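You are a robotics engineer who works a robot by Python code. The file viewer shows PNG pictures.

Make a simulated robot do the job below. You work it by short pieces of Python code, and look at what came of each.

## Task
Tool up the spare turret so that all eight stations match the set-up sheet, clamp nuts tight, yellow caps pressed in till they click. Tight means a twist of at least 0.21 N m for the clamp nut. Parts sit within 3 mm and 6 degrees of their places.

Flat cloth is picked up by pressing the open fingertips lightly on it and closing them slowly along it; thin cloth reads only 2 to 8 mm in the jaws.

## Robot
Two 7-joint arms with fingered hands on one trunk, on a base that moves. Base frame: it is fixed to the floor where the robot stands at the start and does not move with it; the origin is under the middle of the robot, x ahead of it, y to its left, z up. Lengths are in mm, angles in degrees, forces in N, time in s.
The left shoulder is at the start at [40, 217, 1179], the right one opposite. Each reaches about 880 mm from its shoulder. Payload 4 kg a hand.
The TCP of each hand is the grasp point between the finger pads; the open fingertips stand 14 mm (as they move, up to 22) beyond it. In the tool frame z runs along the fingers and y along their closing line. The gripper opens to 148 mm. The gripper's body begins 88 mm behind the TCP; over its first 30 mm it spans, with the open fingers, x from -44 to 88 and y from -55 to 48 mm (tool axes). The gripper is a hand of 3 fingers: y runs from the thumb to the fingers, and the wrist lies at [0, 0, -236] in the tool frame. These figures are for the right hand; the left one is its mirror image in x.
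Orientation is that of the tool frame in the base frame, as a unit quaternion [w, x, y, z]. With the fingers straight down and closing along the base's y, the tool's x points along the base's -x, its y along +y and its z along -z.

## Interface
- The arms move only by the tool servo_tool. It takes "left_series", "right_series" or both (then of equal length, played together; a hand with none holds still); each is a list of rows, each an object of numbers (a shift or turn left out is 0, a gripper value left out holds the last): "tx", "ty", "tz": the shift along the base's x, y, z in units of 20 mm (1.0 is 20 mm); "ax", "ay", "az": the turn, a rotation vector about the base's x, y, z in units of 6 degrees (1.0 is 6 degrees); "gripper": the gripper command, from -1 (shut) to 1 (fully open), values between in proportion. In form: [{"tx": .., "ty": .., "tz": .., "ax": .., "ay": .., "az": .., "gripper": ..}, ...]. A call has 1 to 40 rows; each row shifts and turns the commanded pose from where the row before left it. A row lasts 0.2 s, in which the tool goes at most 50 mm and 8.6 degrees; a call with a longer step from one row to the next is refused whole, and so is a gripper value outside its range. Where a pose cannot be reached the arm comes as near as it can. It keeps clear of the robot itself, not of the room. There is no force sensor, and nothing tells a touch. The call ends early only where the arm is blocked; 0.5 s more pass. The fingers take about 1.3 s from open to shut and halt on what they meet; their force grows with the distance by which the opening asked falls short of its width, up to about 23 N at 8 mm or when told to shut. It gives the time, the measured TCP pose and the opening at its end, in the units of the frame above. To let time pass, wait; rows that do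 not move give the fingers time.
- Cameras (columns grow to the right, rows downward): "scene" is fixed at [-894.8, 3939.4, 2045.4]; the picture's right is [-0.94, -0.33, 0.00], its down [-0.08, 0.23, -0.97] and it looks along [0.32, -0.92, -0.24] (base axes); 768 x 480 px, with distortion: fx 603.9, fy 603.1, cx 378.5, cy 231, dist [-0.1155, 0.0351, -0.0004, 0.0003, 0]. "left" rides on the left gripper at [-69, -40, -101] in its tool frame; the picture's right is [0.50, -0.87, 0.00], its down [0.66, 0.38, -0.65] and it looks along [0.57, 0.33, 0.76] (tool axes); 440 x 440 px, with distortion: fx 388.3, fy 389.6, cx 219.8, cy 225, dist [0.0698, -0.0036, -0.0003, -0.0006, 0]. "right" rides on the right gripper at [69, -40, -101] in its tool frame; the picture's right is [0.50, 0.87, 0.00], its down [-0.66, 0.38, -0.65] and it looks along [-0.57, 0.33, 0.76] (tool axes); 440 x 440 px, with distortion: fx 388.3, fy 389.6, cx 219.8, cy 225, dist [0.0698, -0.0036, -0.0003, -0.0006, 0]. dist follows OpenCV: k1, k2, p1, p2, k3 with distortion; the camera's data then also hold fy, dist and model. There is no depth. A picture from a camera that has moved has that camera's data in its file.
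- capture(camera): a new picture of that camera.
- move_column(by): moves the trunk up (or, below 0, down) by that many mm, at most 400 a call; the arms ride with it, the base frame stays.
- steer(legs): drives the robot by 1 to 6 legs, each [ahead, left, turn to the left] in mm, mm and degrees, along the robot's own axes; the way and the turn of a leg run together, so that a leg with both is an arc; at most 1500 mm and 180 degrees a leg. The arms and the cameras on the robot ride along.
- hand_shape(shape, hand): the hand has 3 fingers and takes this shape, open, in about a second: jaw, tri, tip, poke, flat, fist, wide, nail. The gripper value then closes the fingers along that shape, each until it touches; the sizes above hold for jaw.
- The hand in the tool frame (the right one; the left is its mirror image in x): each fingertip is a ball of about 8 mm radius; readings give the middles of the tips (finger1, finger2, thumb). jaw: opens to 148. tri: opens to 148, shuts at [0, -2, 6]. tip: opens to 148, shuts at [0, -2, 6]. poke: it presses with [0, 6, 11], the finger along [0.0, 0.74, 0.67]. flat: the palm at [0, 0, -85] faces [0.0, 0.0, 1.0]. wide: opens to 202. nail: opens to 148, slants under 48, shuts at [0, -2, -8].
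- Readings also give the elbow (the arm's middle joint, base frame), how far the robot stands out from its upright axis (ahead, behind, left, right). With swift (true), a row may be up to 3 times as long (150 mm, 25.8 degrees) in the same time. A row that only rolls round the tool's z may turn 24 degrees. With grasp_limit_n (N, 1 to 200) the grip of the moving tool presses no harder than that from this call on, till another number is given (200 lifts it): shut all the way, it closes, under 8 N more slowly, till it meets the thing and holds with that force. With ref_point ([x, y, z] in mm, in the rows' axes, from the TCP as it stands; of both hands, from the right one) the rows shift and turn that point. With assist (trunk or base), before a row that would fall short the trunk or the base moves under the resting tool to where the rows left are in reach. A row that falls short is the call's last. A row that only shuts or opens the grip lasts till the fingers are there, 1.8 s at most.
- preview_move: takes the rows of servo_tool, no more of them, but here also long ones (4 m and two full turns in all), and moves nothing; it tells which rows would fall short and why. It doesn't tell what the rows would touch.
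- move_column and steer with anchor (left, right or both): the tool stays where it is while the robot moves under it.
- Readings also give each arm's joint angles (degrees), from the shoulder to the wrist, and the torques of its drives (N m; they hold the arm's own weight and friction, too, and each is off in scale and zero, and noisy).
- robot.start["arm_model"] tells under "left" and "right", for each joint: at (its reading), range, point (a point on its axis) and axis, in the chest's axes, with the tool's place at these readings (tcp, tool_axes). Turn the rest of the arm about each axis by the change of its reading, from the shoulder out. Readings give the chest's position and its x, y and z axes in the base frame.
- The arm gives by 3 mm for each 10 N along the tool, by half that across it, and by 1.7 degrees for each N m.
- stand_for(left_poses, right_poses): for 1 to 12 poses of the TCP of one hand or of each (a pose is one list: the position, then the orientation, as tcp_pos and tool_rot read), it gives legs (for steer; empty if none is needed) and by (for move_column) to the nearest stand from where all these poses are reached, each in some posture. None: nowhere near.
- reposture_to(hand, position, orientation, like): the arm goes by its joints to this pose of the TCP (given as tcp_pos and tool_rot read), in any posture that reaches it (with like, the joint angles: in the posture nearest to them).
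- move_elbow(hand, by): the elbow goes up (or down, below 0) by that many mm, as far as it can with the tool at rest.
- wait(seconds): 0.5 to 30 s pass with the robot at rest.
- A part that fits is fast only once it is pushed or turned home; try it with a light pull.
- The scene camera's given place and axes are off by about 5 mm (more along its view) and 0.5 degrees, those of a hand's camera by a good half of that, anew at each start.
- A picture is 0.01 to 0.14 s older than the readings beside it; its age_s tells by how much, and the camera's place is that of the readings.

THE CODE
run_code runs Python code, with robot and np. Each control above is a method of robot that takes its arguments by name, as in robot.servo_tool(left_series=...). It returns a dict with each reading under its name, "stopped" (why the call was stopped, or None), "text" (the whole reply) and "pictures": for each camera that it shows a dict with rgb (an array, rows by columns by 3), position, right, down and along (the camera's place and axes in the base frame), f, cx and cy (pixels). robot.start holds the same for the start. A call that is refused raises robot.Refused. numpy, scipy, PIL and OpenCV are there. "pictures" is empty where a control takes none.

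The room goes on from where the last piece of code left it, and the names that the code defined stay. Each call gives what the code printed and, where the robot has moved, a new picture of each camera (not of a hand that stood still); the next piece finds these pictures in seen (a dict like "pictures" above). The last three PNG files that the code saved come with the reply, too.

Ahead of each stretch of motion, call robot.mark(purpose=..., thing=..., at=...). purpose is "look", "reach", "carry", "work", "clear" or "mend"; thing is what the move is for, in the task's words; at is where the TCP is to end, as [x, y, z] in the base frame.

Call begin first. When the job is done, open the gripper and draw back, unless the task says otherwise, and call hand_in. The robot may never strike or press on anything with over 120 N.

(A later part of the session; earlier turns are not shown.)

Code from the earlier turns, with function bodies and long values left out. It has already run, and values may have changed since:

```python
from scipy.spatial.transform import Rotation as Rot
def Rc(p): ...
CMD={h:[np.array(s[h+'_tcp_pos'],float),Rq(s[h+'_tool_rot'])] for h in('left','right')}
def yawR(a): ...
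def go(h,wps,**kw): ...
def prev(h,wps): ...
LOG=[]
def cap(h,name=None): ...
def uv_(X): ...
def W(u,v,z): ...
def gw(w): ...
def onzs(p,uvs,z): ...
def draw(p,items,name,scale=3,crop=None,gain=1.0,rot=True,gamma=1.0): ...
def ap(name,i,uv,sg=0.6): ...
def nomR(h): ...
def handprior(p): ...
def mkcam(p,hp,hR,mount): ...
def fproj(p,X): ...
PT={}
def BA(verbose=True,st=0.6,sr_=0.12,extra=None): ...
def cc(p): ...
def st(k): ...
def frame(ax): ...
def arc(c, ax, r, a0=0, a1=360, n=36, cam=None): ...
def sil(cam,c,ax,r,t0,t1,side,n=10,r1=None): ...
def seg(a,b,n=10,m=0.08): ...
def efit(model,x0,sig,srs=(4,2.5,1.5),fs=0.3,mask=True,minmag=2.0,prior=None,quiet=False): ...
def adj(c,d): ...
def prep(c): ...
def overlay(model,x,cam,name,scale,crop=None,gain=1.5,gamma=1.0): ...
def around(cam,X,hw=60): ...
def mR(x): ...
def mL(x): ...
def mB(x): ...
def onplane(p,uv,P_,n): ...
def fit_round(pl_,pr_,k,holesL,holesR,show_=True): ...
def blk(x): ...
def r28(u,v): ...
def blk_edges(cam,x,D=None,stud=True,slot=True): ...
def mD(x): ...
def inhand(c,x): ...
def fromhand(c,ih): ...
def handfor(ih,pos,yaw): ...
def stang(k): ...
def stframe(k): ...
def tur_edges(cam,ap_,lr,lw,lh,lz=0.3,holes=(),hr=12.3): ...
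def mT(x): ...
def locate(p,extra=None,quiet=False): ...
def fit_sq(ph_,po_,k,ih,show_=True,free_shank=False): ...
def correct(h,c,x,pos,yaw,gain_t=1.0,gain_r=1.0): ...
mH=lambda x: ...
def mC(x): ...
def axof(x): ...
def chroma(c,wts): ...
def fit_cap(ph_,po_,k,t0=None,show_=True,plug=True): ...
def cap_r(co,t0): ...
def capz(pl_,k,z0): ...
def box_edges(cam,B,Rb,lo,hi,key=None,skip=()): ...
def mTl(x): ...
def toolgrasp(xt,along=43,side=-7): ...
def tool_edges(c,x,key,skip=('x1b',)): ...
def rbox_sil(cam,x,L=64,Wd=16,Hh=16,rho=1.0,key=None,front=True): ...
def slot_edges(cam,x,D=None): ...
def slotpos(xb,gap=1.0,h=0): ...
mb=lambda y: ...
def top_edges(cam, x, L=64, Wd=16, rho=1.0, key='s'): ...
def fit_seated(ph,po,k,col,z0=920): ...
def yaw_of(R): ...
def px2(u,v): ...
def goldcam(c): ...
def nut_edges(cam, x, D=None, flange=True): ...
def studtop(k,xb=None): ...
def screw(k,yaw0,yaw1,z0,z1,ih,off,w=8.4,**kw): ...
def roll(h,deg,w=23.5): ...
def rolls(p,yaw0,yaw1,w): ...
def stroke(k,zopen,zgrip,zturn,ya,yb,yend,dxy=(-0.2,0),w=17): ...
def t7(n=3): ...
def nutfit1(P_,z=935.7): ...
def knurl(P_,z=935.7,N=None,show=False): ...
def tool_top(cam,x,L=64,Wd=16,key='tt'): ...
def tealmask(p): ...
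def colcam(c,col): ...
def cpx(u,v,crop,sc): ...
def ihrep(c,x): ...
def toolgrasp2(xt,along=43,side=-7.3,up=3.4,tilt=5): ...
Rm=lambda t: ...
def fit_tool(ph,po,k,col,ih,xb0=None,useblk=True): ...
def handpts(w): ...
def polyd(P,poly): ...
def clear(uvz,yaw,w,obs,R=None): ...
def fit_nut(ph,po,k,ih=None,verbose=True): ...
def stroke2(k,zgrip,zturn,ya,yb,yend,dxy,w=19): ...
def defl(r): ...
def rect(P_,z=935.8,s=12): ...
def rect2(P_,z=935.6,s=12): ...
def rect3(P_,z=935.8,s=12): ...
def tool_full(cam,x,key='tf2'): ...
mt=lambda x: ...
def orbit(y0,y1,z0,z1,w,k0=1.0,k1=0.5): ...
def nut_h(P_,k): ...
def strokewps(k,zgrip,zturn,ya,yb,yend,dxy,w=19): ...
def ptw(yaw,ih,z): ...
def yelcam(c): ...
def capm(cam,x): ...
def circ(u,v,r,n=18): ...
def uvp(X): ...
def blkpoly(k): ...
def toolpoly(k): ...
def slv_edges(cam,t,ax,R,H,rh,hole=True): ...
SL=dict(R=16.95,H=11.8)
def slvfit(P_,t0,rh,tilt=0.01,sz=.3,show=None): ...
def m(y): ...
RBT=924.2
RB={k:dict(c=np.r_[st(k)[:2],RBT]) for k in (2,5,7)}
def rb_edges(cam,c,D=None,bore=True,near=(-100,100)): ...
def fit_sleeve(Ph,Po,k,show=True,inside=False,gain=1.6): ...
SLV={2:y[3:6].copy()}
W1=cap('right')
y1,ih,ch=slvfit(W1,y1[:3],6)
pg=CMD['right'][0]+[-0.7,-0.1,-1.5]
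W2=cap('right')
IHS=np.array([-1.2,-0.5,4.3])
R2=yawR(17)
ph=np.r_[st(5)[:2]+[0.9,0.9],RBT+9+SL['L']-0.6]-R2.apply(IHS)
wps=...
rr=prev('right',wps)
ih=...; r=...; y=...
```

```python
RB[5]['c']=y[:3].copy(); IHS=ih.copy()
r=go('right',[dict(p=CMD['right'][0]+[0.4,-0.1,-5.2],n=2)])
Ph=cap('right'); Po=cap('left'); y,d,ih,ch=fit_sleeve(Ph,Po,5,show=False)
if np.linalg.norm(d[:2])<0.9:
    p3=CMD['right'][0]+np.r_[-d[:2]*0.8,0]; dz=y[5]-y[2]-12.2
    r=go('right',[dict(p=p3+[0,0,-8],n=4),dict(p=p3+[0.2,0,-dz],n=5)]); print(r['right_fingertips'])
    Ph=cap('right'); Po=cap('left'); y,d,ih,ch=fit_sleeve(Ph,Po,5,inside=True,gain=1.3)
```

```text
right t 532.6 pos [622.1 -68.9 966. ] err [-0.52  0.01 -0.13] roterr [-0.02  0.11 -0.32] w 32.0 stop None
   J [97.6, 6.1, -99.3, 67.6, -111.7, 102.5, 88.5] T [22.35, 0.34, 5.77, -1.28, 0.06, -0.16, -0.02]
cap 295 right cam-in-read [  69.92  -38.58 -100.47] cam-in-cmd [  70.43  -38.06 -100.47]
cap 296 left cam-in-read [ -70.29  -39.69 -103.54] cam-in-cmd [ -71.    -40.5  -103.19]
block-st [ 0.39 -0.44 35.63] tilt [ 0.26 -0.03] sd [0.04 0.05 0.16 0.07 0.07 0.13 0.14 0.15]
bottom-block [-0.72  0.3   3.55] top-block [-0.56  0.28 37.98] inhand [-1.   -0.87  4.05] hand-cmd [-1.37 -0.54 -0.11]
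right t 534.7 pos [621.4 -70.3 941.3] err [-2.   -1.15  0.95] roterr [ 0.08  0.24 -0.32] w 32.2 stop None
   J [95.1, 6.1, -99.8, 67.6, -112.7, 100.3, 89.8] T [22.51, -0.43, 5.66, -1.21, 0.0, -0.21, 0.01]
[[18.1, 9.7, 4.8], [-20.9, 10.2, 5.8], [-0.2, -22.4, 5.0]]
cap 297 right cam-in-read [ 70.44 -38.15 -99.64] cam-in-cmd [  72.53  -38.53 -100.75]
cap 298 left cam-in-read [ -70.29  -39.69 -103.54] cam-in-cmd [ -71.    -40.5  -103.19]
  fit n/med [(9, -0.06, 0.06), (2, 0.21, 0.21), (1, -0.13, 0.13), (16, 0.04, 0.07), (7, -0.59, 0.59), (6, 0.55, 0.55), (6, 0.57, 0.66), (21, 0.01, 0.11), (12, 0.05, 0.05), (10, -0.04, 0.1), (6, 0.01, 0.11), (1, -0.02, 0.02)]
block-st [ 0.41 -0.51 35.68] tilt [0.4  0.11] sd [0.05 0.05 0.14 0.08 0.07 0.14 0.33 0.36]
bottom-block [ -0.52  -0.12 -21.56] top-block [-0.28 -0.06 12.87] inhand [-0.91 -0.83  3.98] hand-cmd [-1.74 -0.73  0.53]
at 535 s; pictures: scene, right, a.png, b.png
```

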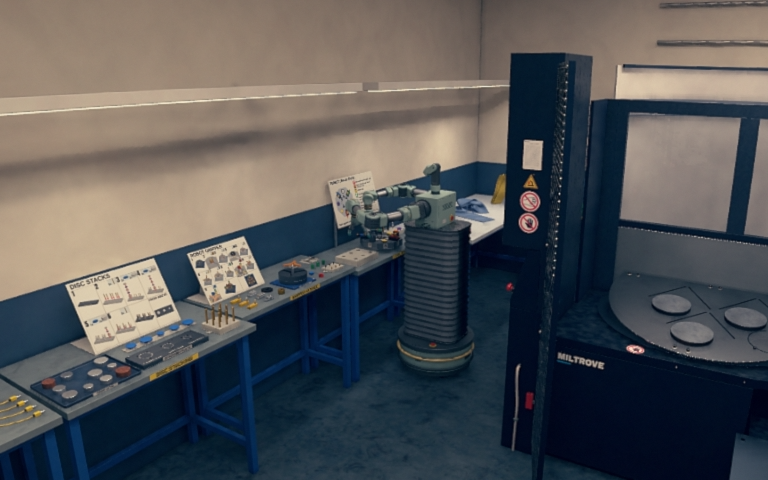

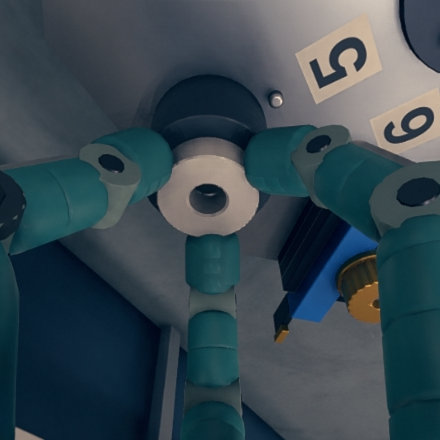

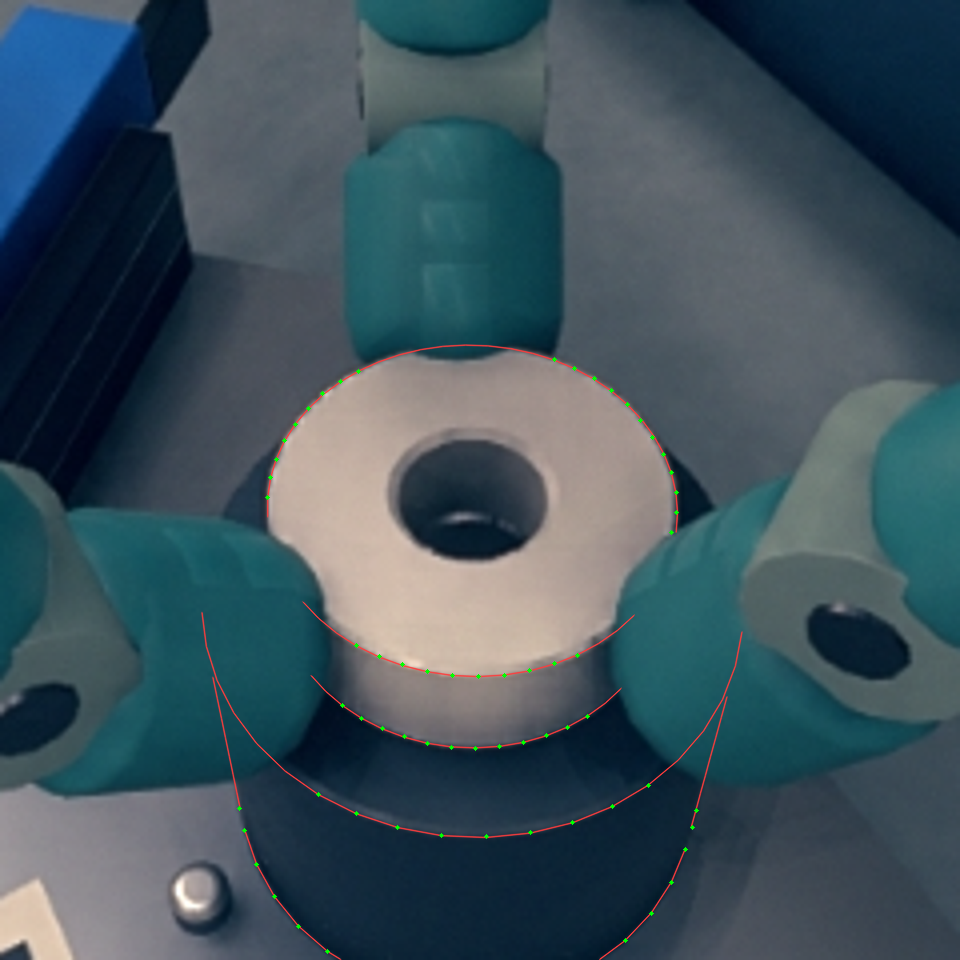

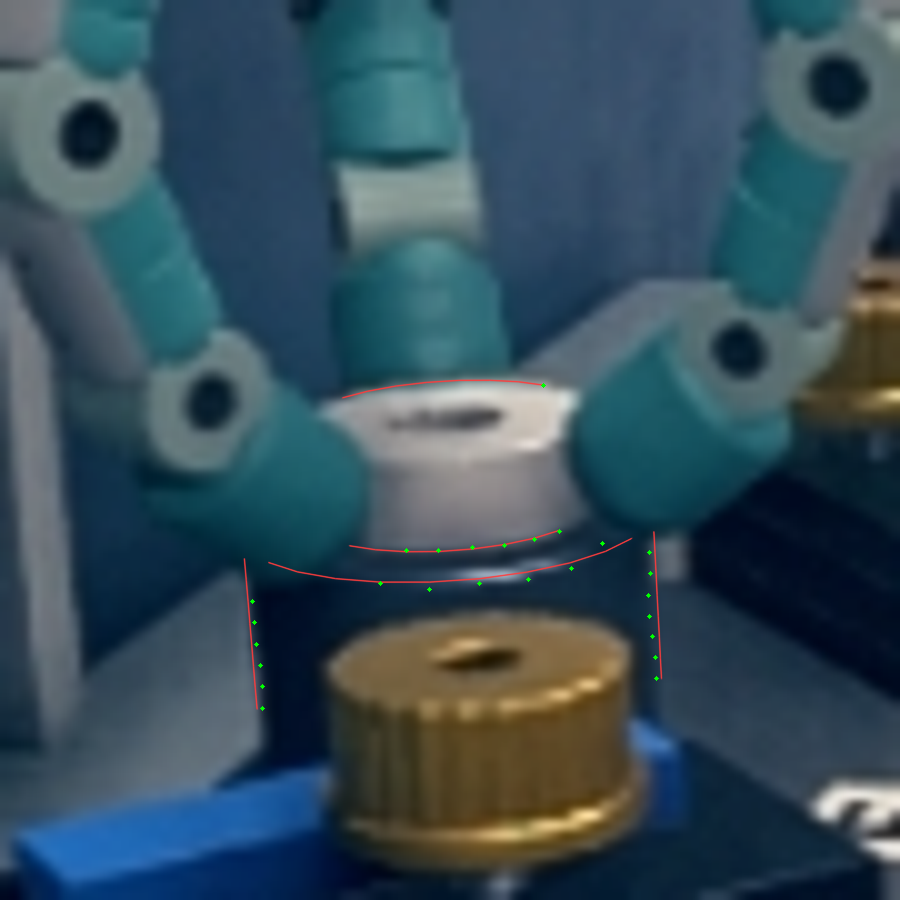

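```python
p0=CMD['right'][0]
robot.mark(purpose='clear',thing='white sleeve',at=(p0+[0,0,30]).round(0).tolist())
r=go('right',[dict(p=p0+[0.5,0,0.3],g=gw(44),n=1),dict(n=1),dict(p=p0+[0.5,0,8],n=1)])
F5=cap('right'); F5o=cap('left')
IHk=IHS.copy(); IHS=IHS+[0,0,8.0]; y,d,ih,ch=fit_sleeve(F5,F5o,5,inside=True,gain=1.3); IHS=IHk
SLV[5]=y[3:6].copy(); RB[5]['c']=y[:3].copy()
if abs(y[5]-y[2]-12)<0.7:
    sp=np.array([508.0,-458.8,860.2]); hov=np.r_[sp[:2]+[0.6,0.7],884]
    wps=[dict(p=p0+[0,0,26],v=18),dict(p=W(612,40,978),v=35),dict(p=W(588,-120,972)),dict(p=W(588,-300,932)),dict(p=hov+[-2,3,18],v=30),dict(p=hov,v=12)]
    rr=prev('right',wps)
    if 'every row is in reach' in rr['text']:
        robot.mark(purpose='reach',thing='purple sleeve',at=np.r_[sp[:2],865].round(0).tolist())
        r=go('right',wps)
        U0=cap('right'); y1,ih,ch=slvfit(U0,sp,8,show='c.png')
```

```text
right t 536.6 pos [622.7 -70.1 949. ] err [-1.2  -0.95  0.65] roterr [-0.02  0.11 -0.32] w 44.5 stop None
   J [95.8, 6.0, -99.7, 67.4, -112.4, 100.9, 89.2] T [22.57, 0.47, 5.49, -1.62, 0.18, -0.01, -0.08]
cap 299 right cam-in-read [ 69.28 -38.56 -99.37] cam-in-cmd [  70.72  -38.77 -100.15]
cap 300 left cam-in-read [ -70.29  -39.69 -103.54] cam-in-cmd [ -71.12  -40.33 -103.32]
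  fit n/med [(11, -0.02, 0.09), (5, -0.32, 0.32), (5, 0.23, 0.23), (16, 0.01, 0.04), (8, -0.62, 0.62), (8, 0.53, 0.53), (10, 0.16, 0.55), (30, 0.0, 0.07), (16, -0.05, 0.09), (14, 0.03, 0.1), (8, -0.1, 0.13), (2, 0.1, 0.1)]
block-st [ 0.36 -0.48 35.7 ] tilt [ 0.16 -0.16] sd [0.05 0.05 0.14 0.07 0.06 0.13 0.28 0.31]
bottom-block [ -0.21   0.34 -21.96] top-block [-0.11  0.24 12.47] inhand [-0.72 -0.68 11.52] hand-cmd [-1.87 -0.48 -0.3 ]
18 every row is in reach
right fingertips at the last pose, as now bent (base frame): [[479.0, -451.0, 878.0], [529.0, -437.0, 878.0], [517.0, -487.0, 878.0]]
right t 541.0 pos [ 508.4 -456.9  884.7] err [-0.2  1.2  0.7] roterr [ 0.08  0.24 -0.32] w 44.5 stop None
   J [93.0, 52.2, -106.2, 78.0, -112.4, 91.6, 57.8] T [18.09, -0.9, 5.72, -1.18, 0.09, -0.08, -0.04]
cap 301 right cam-in-read [  69.45  -38.34 -100.14] cam-in-cmd [  69.14  -37.   -101.  ]
sleeve [ 508.82 -458.45  859.91   -0.     -0.  ] [0.07 0.07 0.16 0.01 0.01] top-hand [  0.81  -2.29 -24.4 ] inhand [-0.19 -2.48 24.4 ] hand-cmd [-0.59  1.95  0.32] [28, 16, 13]
at 541 s; pictures: scene, right, a.png, b.png, c.png
```

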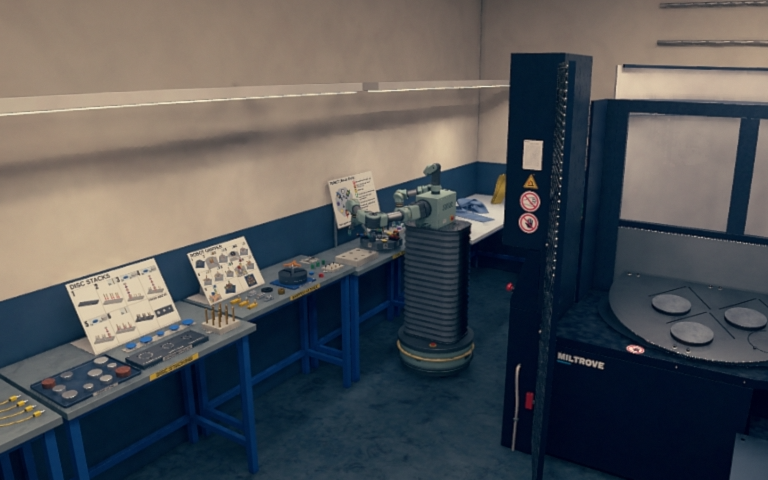

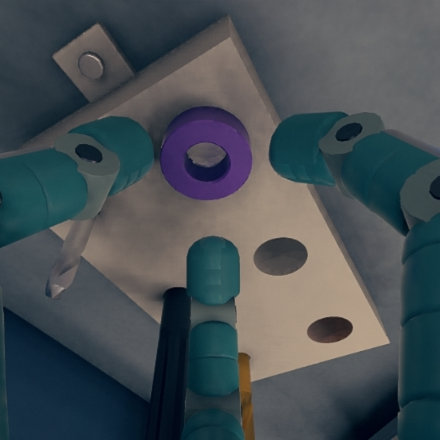

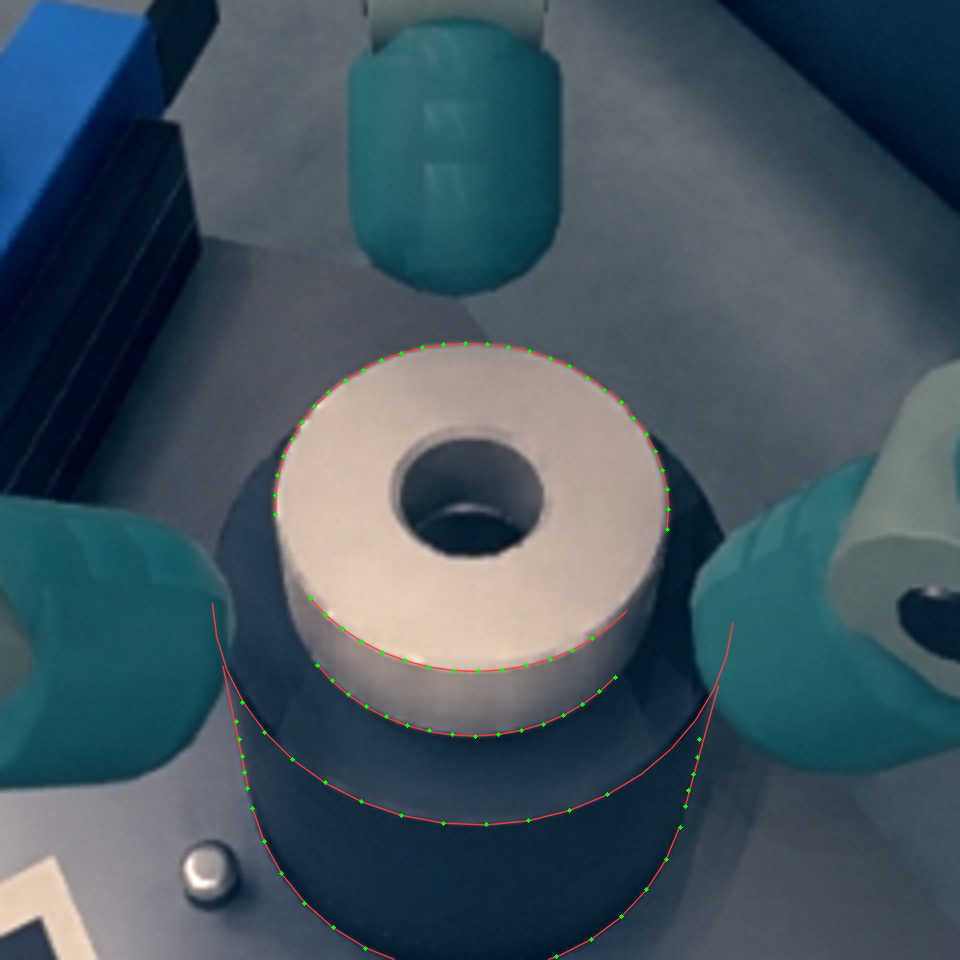

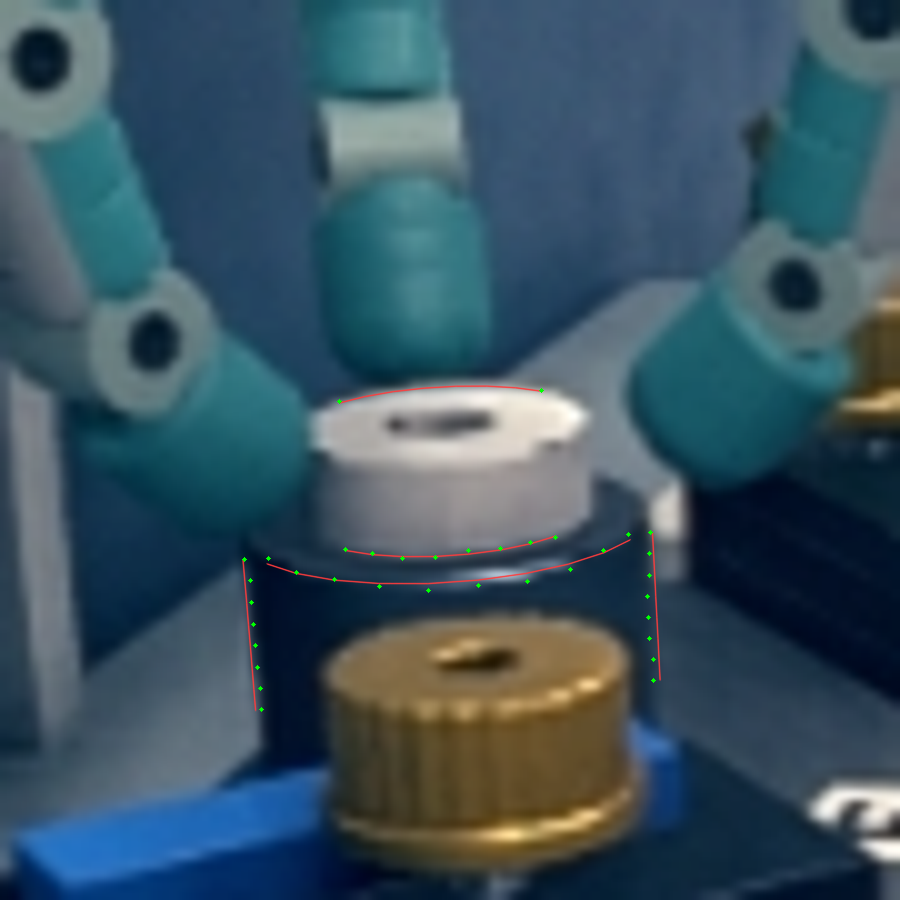

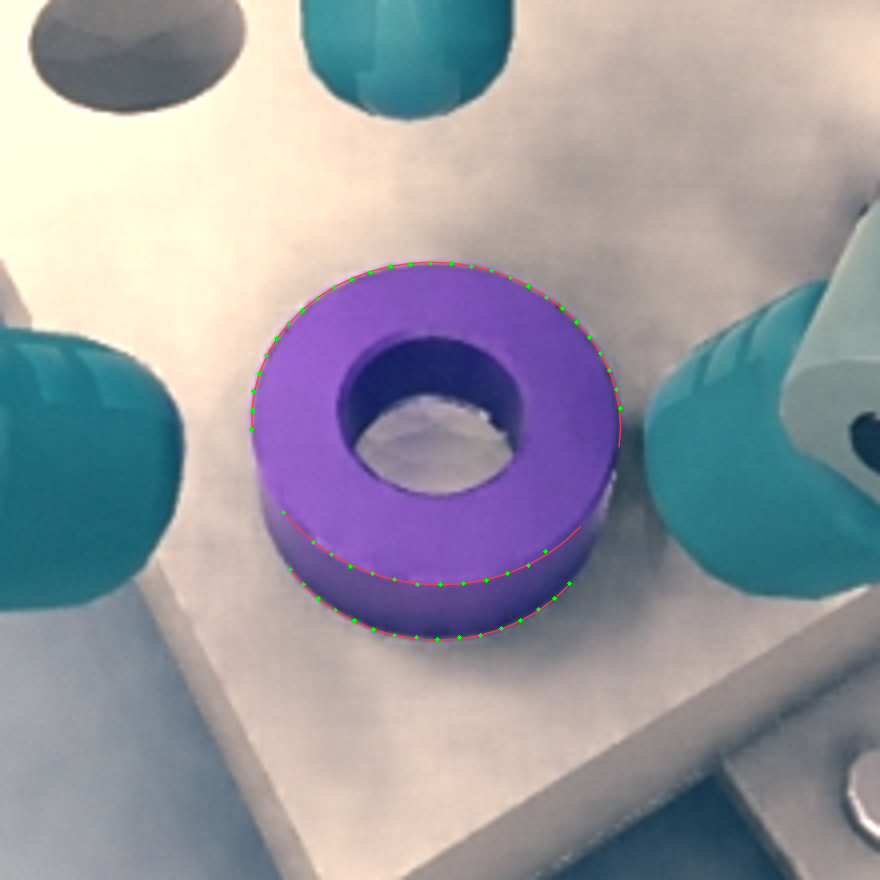

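```python
pg=CMD['right'][0]+[0.6,-1.2,-20.3]
r=go('right',[dict(p=pg+[0,0,7],v=8),dict(p=pg,v=4),dict(n=1)])
U1=cap('right'); y1,ih,ch=slvfit(U1,y1[:3],8)
dd=y1[:3]-ch['hp']+[0,0,4.2]
if np.linalg.norm(dd)<2.5:
    wps=[dict(g=-1,n=1)]
    if np.linalg.norm(dd)>0.6: pg=pg+dd*0.8; wps=[dict(p=pg,n=1),dict(n=1)]+wps
    r=go('right',wps,grasp_limit_n=12); print(r['right_fingertips'])
    U2=cap('right'); y2,ih,ch=slvfit(U2,y1[:3],8,1.0,1.5,'a.png')
    if ih[2]<4.9:
        robot.mark(purpose='carry',thing='purple sleeve to station 7',at=np.r_[st(7)[:2],941].round(0).tolist())
        pl=pg+[0.3,0.3,0]
        r=go('right',[dict(p=pl+[0,0,6],n=2),dict(p=pl+[0,0,42],v=9)]); print(r['right_fingertips'])
        U3=cap('right'); c_=cc(U3); y3,ih,ch=slvfit(U3,c_['hp']+c_['hR'].apply(ih),8,1.0,1.5,'b.png')
        draw(U3,[],'c.png',2.4,None,1.3)
```

```text
right t 542.5 pos [ 509.7 -458.8  863.6] err [ 0.5  0.5 -0.1] roterr [ 0.1   0.13 -0.32] w 44.6 stop None
   J [90.2, 51.6, -105.7, 76.4, -112.3, 89.0, 58.1] T [16.49, 0.01, 5.13, -0.69, 0.05, -0.06, -0.01]
cap 302 right cam-in-read [ 69.1  -38.2  -99.67] cam-in-cmd [ 68.52 -37.71 -99.6 ]
sleeve [ 508.44 -458.74  859.31    0.      0.  ] [0.07 0.07 0.14 0.01 0.01] top-hand [-0.97 -0.84 -3.67] inhand [ 1.17 -0.53  3.67] hand-cmd [ 0.21  1.4  -0.72] [27, 16, 12]
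right t 544.0 pos [ 508.8 -459.   864.6] err [0.38 0.97 0.47] roterr [ 0.08  0.24 -0.32] w 32.4 stop None
   J [90.3, 51.8, -105.8, 76.5, -112.3, 89.1, 57.9] T [17.55, -0.21, 5.22, -0.81, -0.08, -0.16, -0.01]
[[19.3, 11.3, 5.0], [-19.9, 12.0, 5.4], [0.0, -21.8, 5.1]]
cap 303 right cam-in-read [  71.04  -38.07 -100.04] cam-in-cmd [  70.24  -37.12 -100.67]
sleeve [ 508.3  -458.21  860.46   -0.06   -0.36] [0.1  0.1  0.2  0.36 0.42] top-hand [ 0.64  0.21 -3.7 ] inhand [-0.69  0.01  3.7 ] hand-cmd [-0.76  1.55  0.03] [22, 13, 9]
right t 545.7 pos [ 509.1 -460.8  907.6] err [ 0.38 -1.13  1.47] roterr [ 0.08  0.24 -0.32] w 31.8 stop None
   J [97.0, 52.3, -108.7, 78.1, -110.9, 93.1, 56.5] T [18.99, -1.54, 5.83, -1.16, 0.07, -0.01, -0.09]
[[17.7, 9.7, 5.5], [-20.1, 10.7, 4.7], [0.2, -22.5, 5.6]]
cap 304 right cam-in-read [ 70.11 -38.46 -98.64] cam-in-cmd [  69.93  -39.51 -100.27]
sleeve [ 509.52 -460.02  902.45    0.6    -0.24] [0.09 0.1  0.19 0.32 0.39] top-hand [ 1.2   0.27 -3.92] inhand [-1.24 -0.09  3.92] hand-cmd [-0.41 -0.62  0.24] [23, 13, 10]
at 546 s; pictures: scene, right, a.png, b.png, c.png
```

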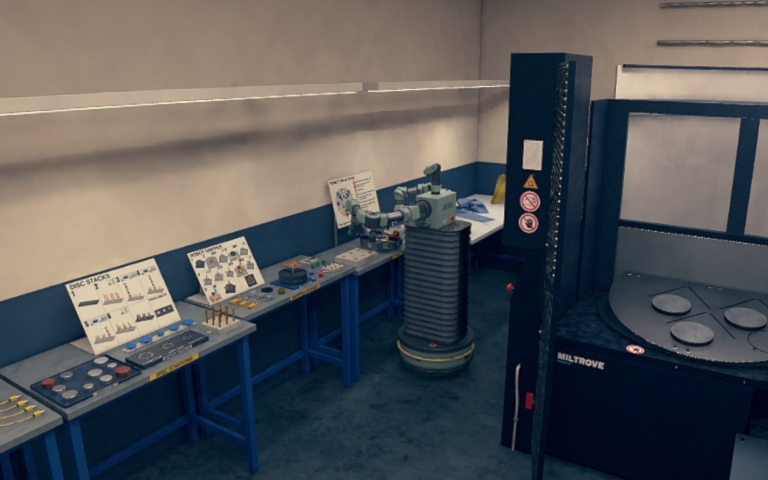

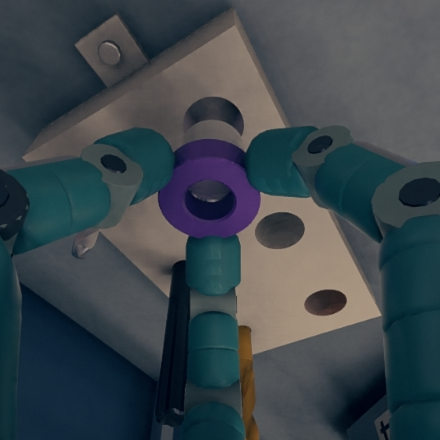

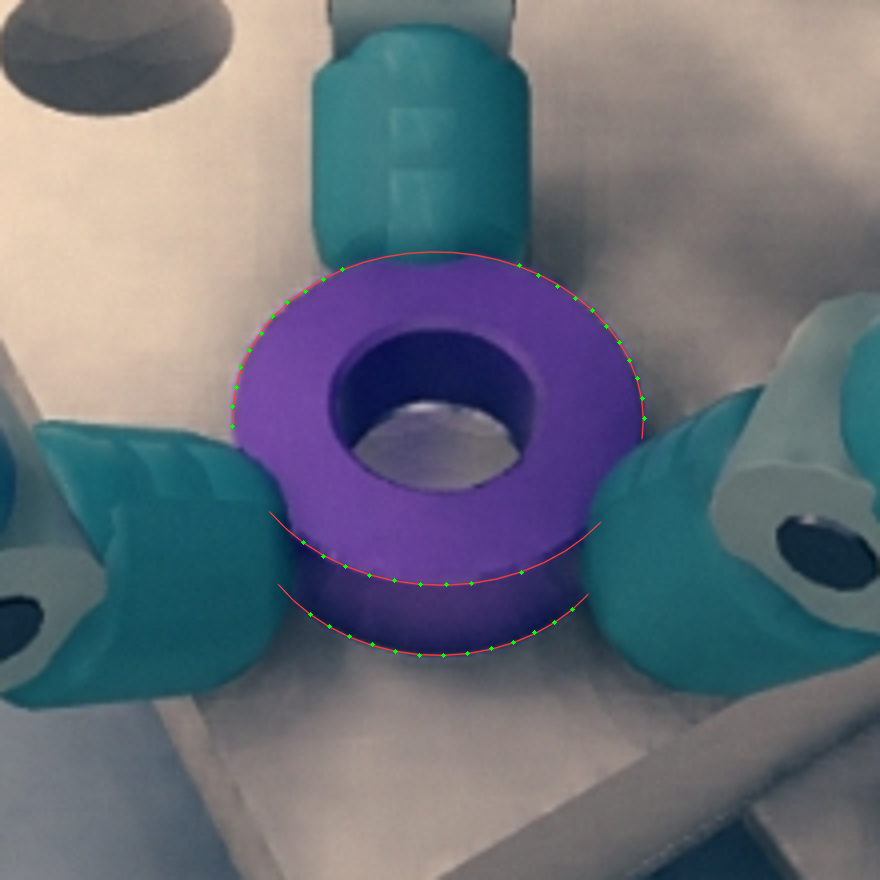

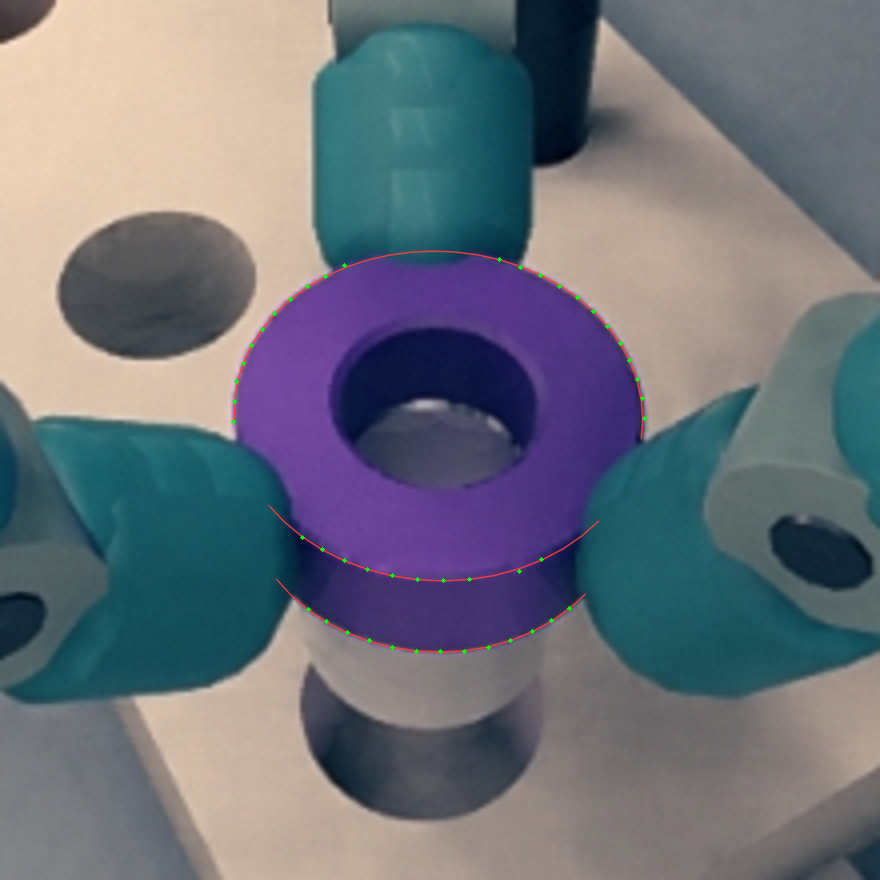

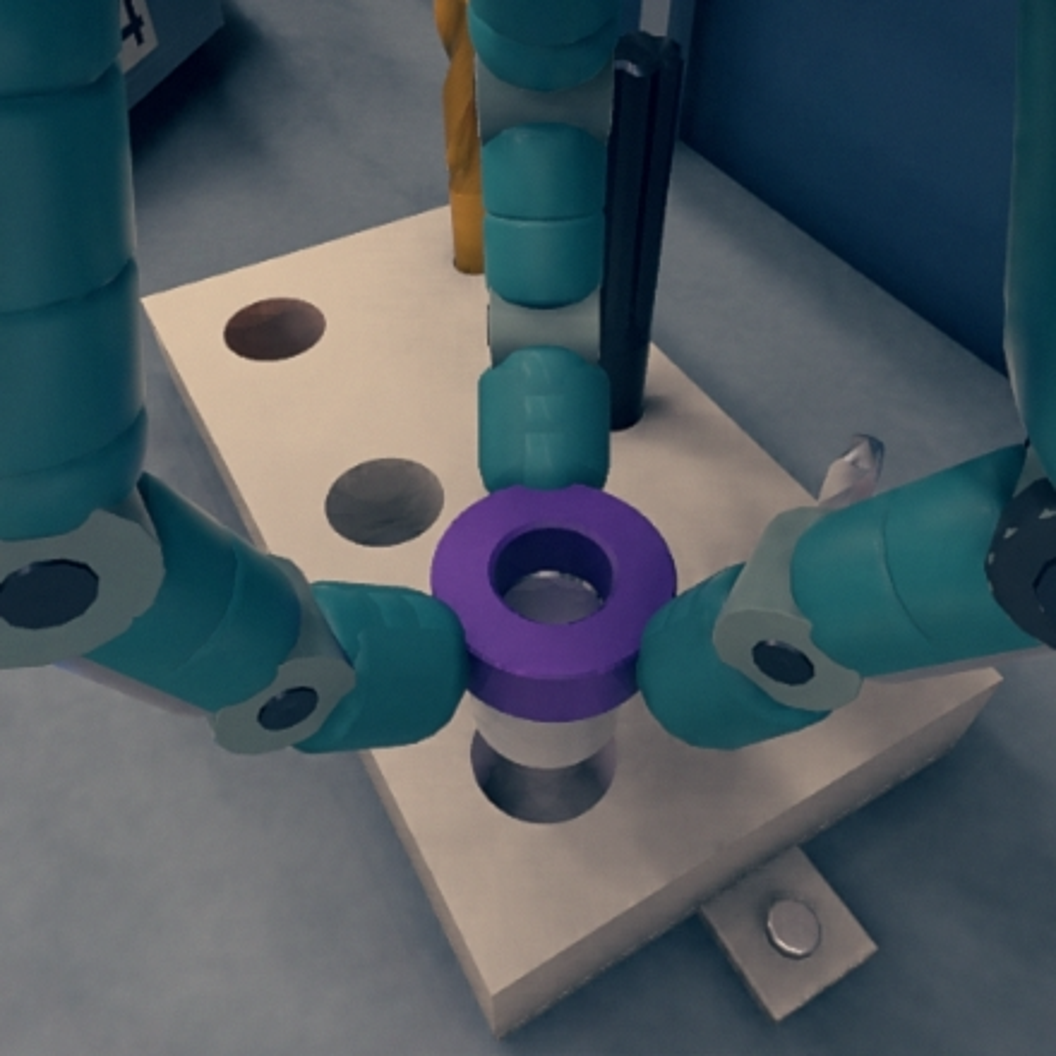

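```python
IHS=np.array([-1.2,-0.2,3.9])
R2=yawR(17); ph=np.r_[st(7)[:2]+[1.2,0.6],RBT+9+SL['L']]-R2.apply(IHS)
wps=[dict(p=W(585,-300,948),v=28),dict(p=W(530,-100,984),v=42),dict(p=W(513,160,986),v=42),dict(p=ph+[-1,-3,8],v=16),dict(p=ph,v=8)]
rr=prev('right',wps)
if 'every row is in reach' in rr['text']:
    r=go('right',wps); print(r['right_fingertips'])
    Ph=cap('right'); Po=cap('left'); y,d,ih,ch=fit_sleeve(Ph,Po,7,gain=1.4)
```

```text
19 every row is in reach
right fingertips at the last pose, as now bent (base frame): [[520.0, 70.0, 967.0], [556.0, 82.0, 967.0], [546.0, 43.0, 967.0]]
right t 550.6 pos [540.   65.7 972.5] err [-0.08 -0.11  0.97] roterr [ 0.08  0.24 -0.32] w 31.8 stop None
   J [98.6, -4.3, -95.8, 80.8, -112.5, 102.5, 112.4] T [20.68, 1.25, 6.47, -1.34, 0.1, -0.07, -0.01]
[[17.7, 9.7, 5.5], [-20.1, 10.7, 4.7], [0.5, -22.5, 5.3]]
cap 305 right cam-in-read [ 70.11 -38.45 -98.94] cam-in-cmd [  70.07  -38.4  -100.07]
cap 306 left cam-in-read [ -70.65  -39.1  -100.95] cam-in-cmd [ -70.13  -40.07 -101.16]
  fit n/med [(17, 0.12, 0.15), (8, -0.26, 0.26), (8, 0.04, 0.05), (16, -0.05, 0.06), (8, -0.5, 0.5), (8, 0.54, 0.54), (9, -0.0, 0.24), (22, 0.04, 0.26), (10, -0.27, 0.27), (10, 0.08, 0.08), (5, -0.21, 0.24), (3, -0.07, 0.07), (7, 0.06, 0.06), (4, 0.12, 0.29), (19, 0.02, 0.08)]
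block-st [ 0.14  0.43 35.67] tilt [ 1.3  -0.51] sd [0.04 0.04 0.13 0.07 0.07 0.12 0.15 0.14]
bottom-block [-0.41  0.99  9.84] top-block [ 0.37  0.68 44.26] inhand [-1.4  -0.48  3.27] hand-cmd [-0.95  0.74  0.03]
at 551 s; pictures: scene, right, a.png, b.png
```

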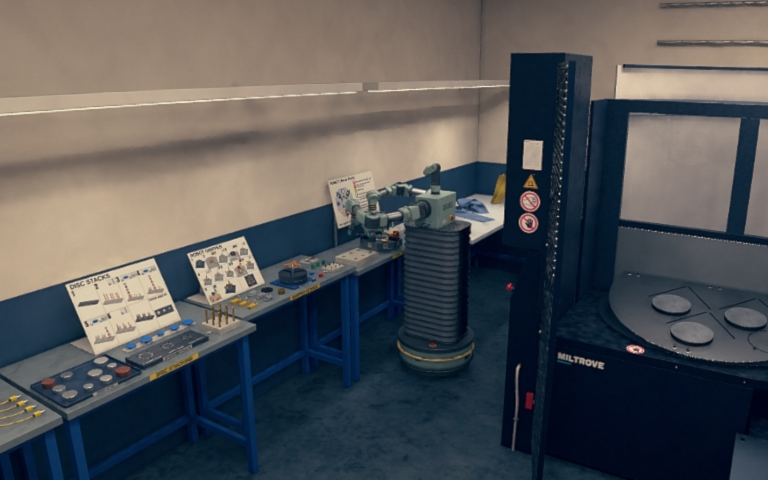

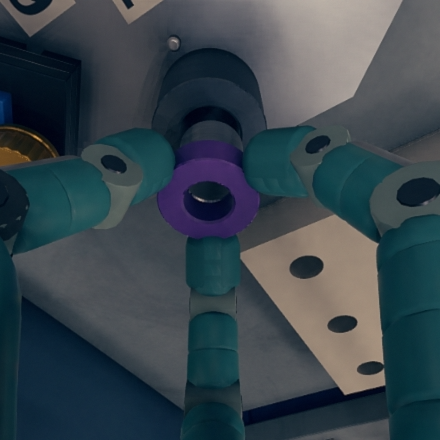

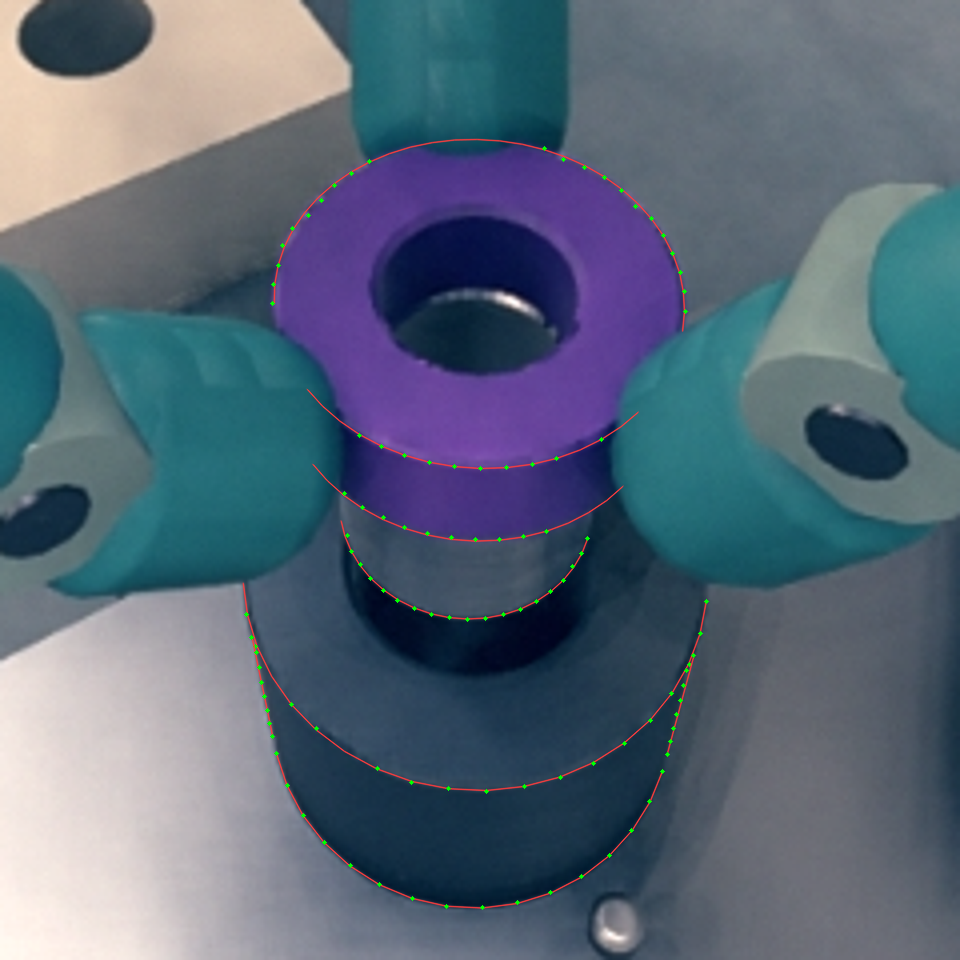

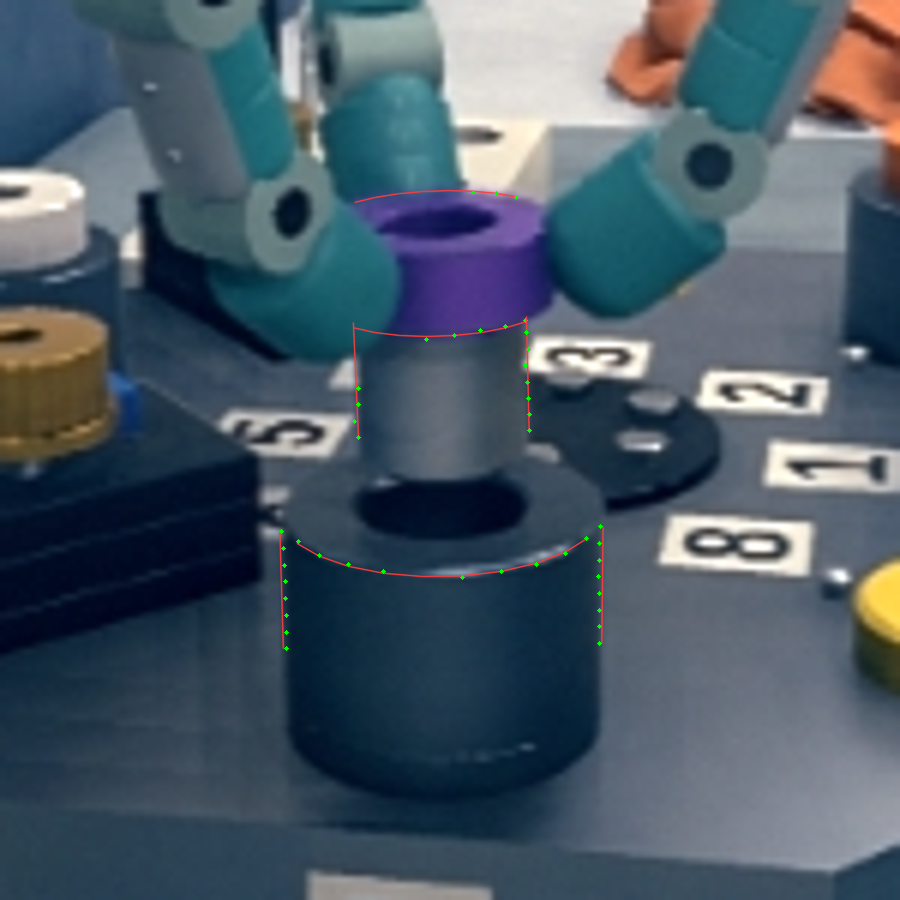

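```python
RB[7]['c']=y[:3].copy(); IHS=ih.copy()
Rn=Rot.from_rotvec([-0.4,-1.1,0],degrees=True)*CMD['right'][1]
r=go('right',[dict(p=CMD['right'][0]+[-0.1,-0.6,-6.6],R=Rn,n=3)])
Ph=cap('right'); Po=cap('left'); y,d,ih,ch=fit_sleeve(Ph,Po,7,show=False)
if np.linalg.norm(d[:2])<1.0:
    p3=CMD['right'][0]+np.r_[-d[:2]*0.8,0]; dz=y[5]-y[2]-12.0
    r=go('right',[dict(p=p3+[0,0,-8],n=4),dict(p=p3+[0.2,0,-dz],n=5)]); print(r['right_fingertips'])
    Ph=cap('right'); Po=cap('left'); y,d,ih,ch=fit_sleeve(Ph,Po,7,inside=True,gain=1.3)
```

```text
right t 551.8 pos [540.1  65.9 965.9] err [0.12 0.69 0.97] roterr [-0.29  0.3  -0.1 ] w 31.1 stop None
   J [98.2, -4.4, -96.4, 81.7, -113.7, 101.8, 113.7] T [19.41, 0.3, 6.05, -1.79, 0.04, -0.16, -0.1]
cap 307 right cam-in-read [ 70.18 -39.28 -98.69] cam-in-cmd [  69.26  -38.23 -100.25]
cap 308 left cam-in-read [ -70.61  -39.19 -100.96] cam-in-cmd [ -70.08  -40.16 -101.17]
block-st [ 0.    0.49 35.65] tilt [-0.05  0.01] sd [0.04 0.04 0.12 0.07 0.06 0.11 0.14 0.15]
bottom-block [0.95 0.19 2.96] top-block [ 0.92  0.2  37.39] inhand [-1.24 -0.32  3.3 ] hand-cmd [-0.3   0.84 -0.25]
right t 554.0 pos [539.4  63.4 941.4] err [-0.02 -1.66  1.86] roterr [-0.27  0.19 -0.09] w 31.7 stop None
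   J [95.6, -4.3, -97.6, 82.2, -115.3, 99.8, 115.2] T [18.7, -0.24, 5.72, -1.53, 0.14, -0.13, -0.08]
[[17.7, 9.7, 5.5], [-21.0, 11.9, 5.6], [0.5, -22.5, 5.3]]
cap 309 right cam-in-read [ 69.48 -38.31 -98.83] cam-in-cmd [  69.55  -39.45 -101.13]
cap 310 left cam-in-read [ -70.61  -39.19 -100.96] cam-in-cmd [ -70.05  -39.92 -101.19]
  fit n/med [(8, -0.0, 0.05), (2, 0.09, 0.09), (1, 0.05, 0.05), (16, -0.01, 0.09), (7, -0.34, 0.34), (5, 0.78, 0.78), (3, -0.5, 0.5), (20, -0.11, 0.2), (13, -0.12, 0.16), (12, 0.0, 0.1), (5, -0.05, 0.05), (3, 0.08, 0.1)]
block-st [ 0.21  0.43 35.67] tilt [-0.09 -0.18] sd [0.05 0.05 0.14 0.08 0.07 0.12 0.33 0.34]
bottom-block [ -0.34  -0.26 -21.8 ] top-block [-0.39 -0.37 12.63] inhand [-1.23 -0.03  3.21] hand-cmd [-0.75  0.08  0.31]
at 554 s; pictures: scene, right, a.png, b.png
```

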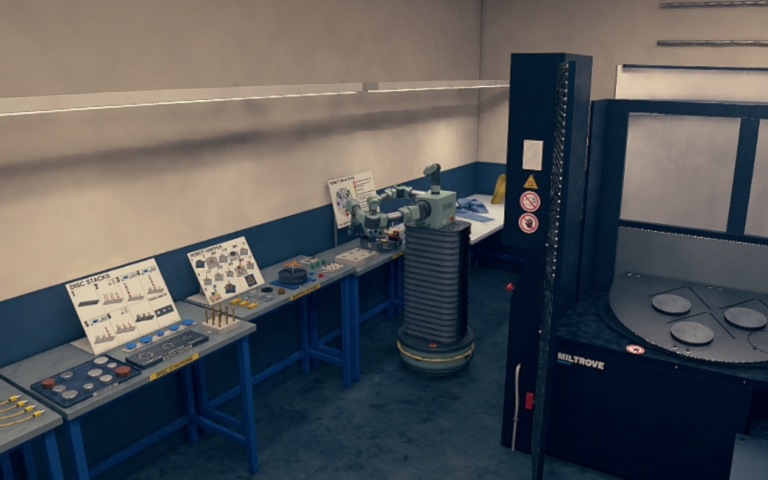

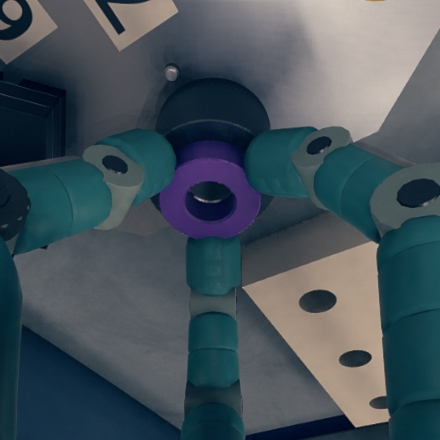

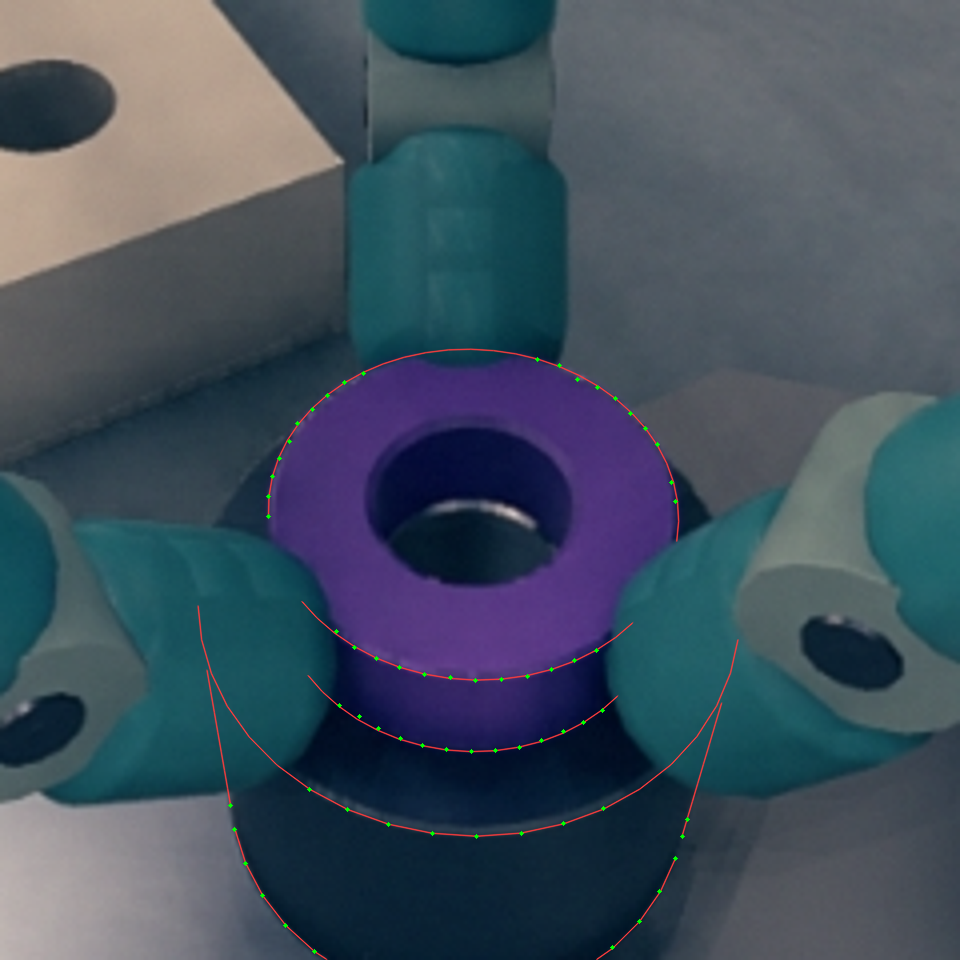

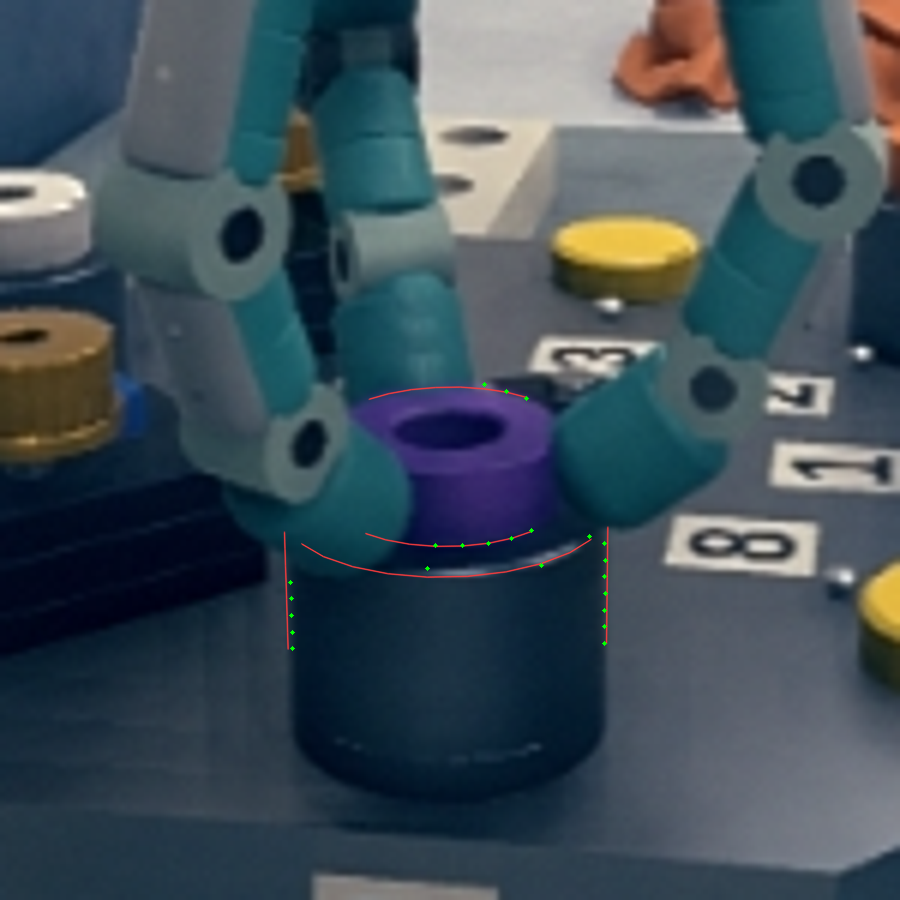

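```python
p0=CMD['right'][0]
robot.mark(purpose='clear',thing='purple sleeve',at=(p0+[0,0,30]).round(0).tolist())
r=go('right',[dict(p=p0+[0.3,0.2,0.5],g=gw(44),n=1),dict(n=1),dict(p=p0+[0.3,0.2,8],n=1)])
F7=cap('right'); F7o=cap('left')
IHk=IHS.copy(); IHS=IHS+[0,0,8.3]; y,d,ih,ch=fit_sleeve(F7,F7o,7,inside=True,show=False); IHS=IHk
SLV[7]=y[3:6].copy(); RB[7]['c']=y[:3].copy()
X=PT['sheet_br']; print(uv_(X))
cand=[]
for i,p in enumerate(LOG):
    zc=(X-p['position'])@p['along']
    if zc<50: continue
    n_=(X-p['position'])@Rc(p)
    if np.hypot(n_[0],n_[1])>0.85*n_[2]: continue
    q=fproj(p,X)[0]
    if (q>8).all() and (q<432).all(): cand.append(i)
print([(i,LOG[i]['h'][0],uv_(LOG[i]['position']).round().tolist()) for i in cand if LOG[i]['h']=='right' or i<40][:40])
print(len(cand))
```

```text
right t 555.9 pos [537.1  65.  947.9] err [-2.62 -0.26  0.36] roterr [-0.27  0.19 -0.09] w 45.7 stop None
   J [96.4, -4.2, -97.3, 82.4, -114.8, 100.4, 114.9] T [19.88, 0.89, 6.17, -1.19, 0.19, 0.0, -0.07]
cap 311 right cam-in-read [ 68.81 -39.87 -98.5 ] cam-in-cmd [ 70.99 -38.89 -99.36]
cap 312 left cam-in-read [ -70.61  -39.19 -100.96] cam-in-cmd [ -70.05  -39.92 -101.19]
block-st [ 0.1   0.49 35.67] tilt [ 0.13 -0.07] sd [0.05 0.05 0.13 0.08 0.08 0.16 0.3  0.32]
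bottom-block [ -0.06  -0.22 -22.22] top-block [ 0.02 -0.26 12.21] inhand [-2.02  0.4  10.89] hand-cmd [-1.48 -0.49 -0.43]
[ 697.55 -192.47  983.  ]
[(1, 'r', [395.0, -285.0, 1218.0]), (4, 'r', [370.0, -297.0, 1218.0])]
72
at 556 s; pictures: scene, right
```

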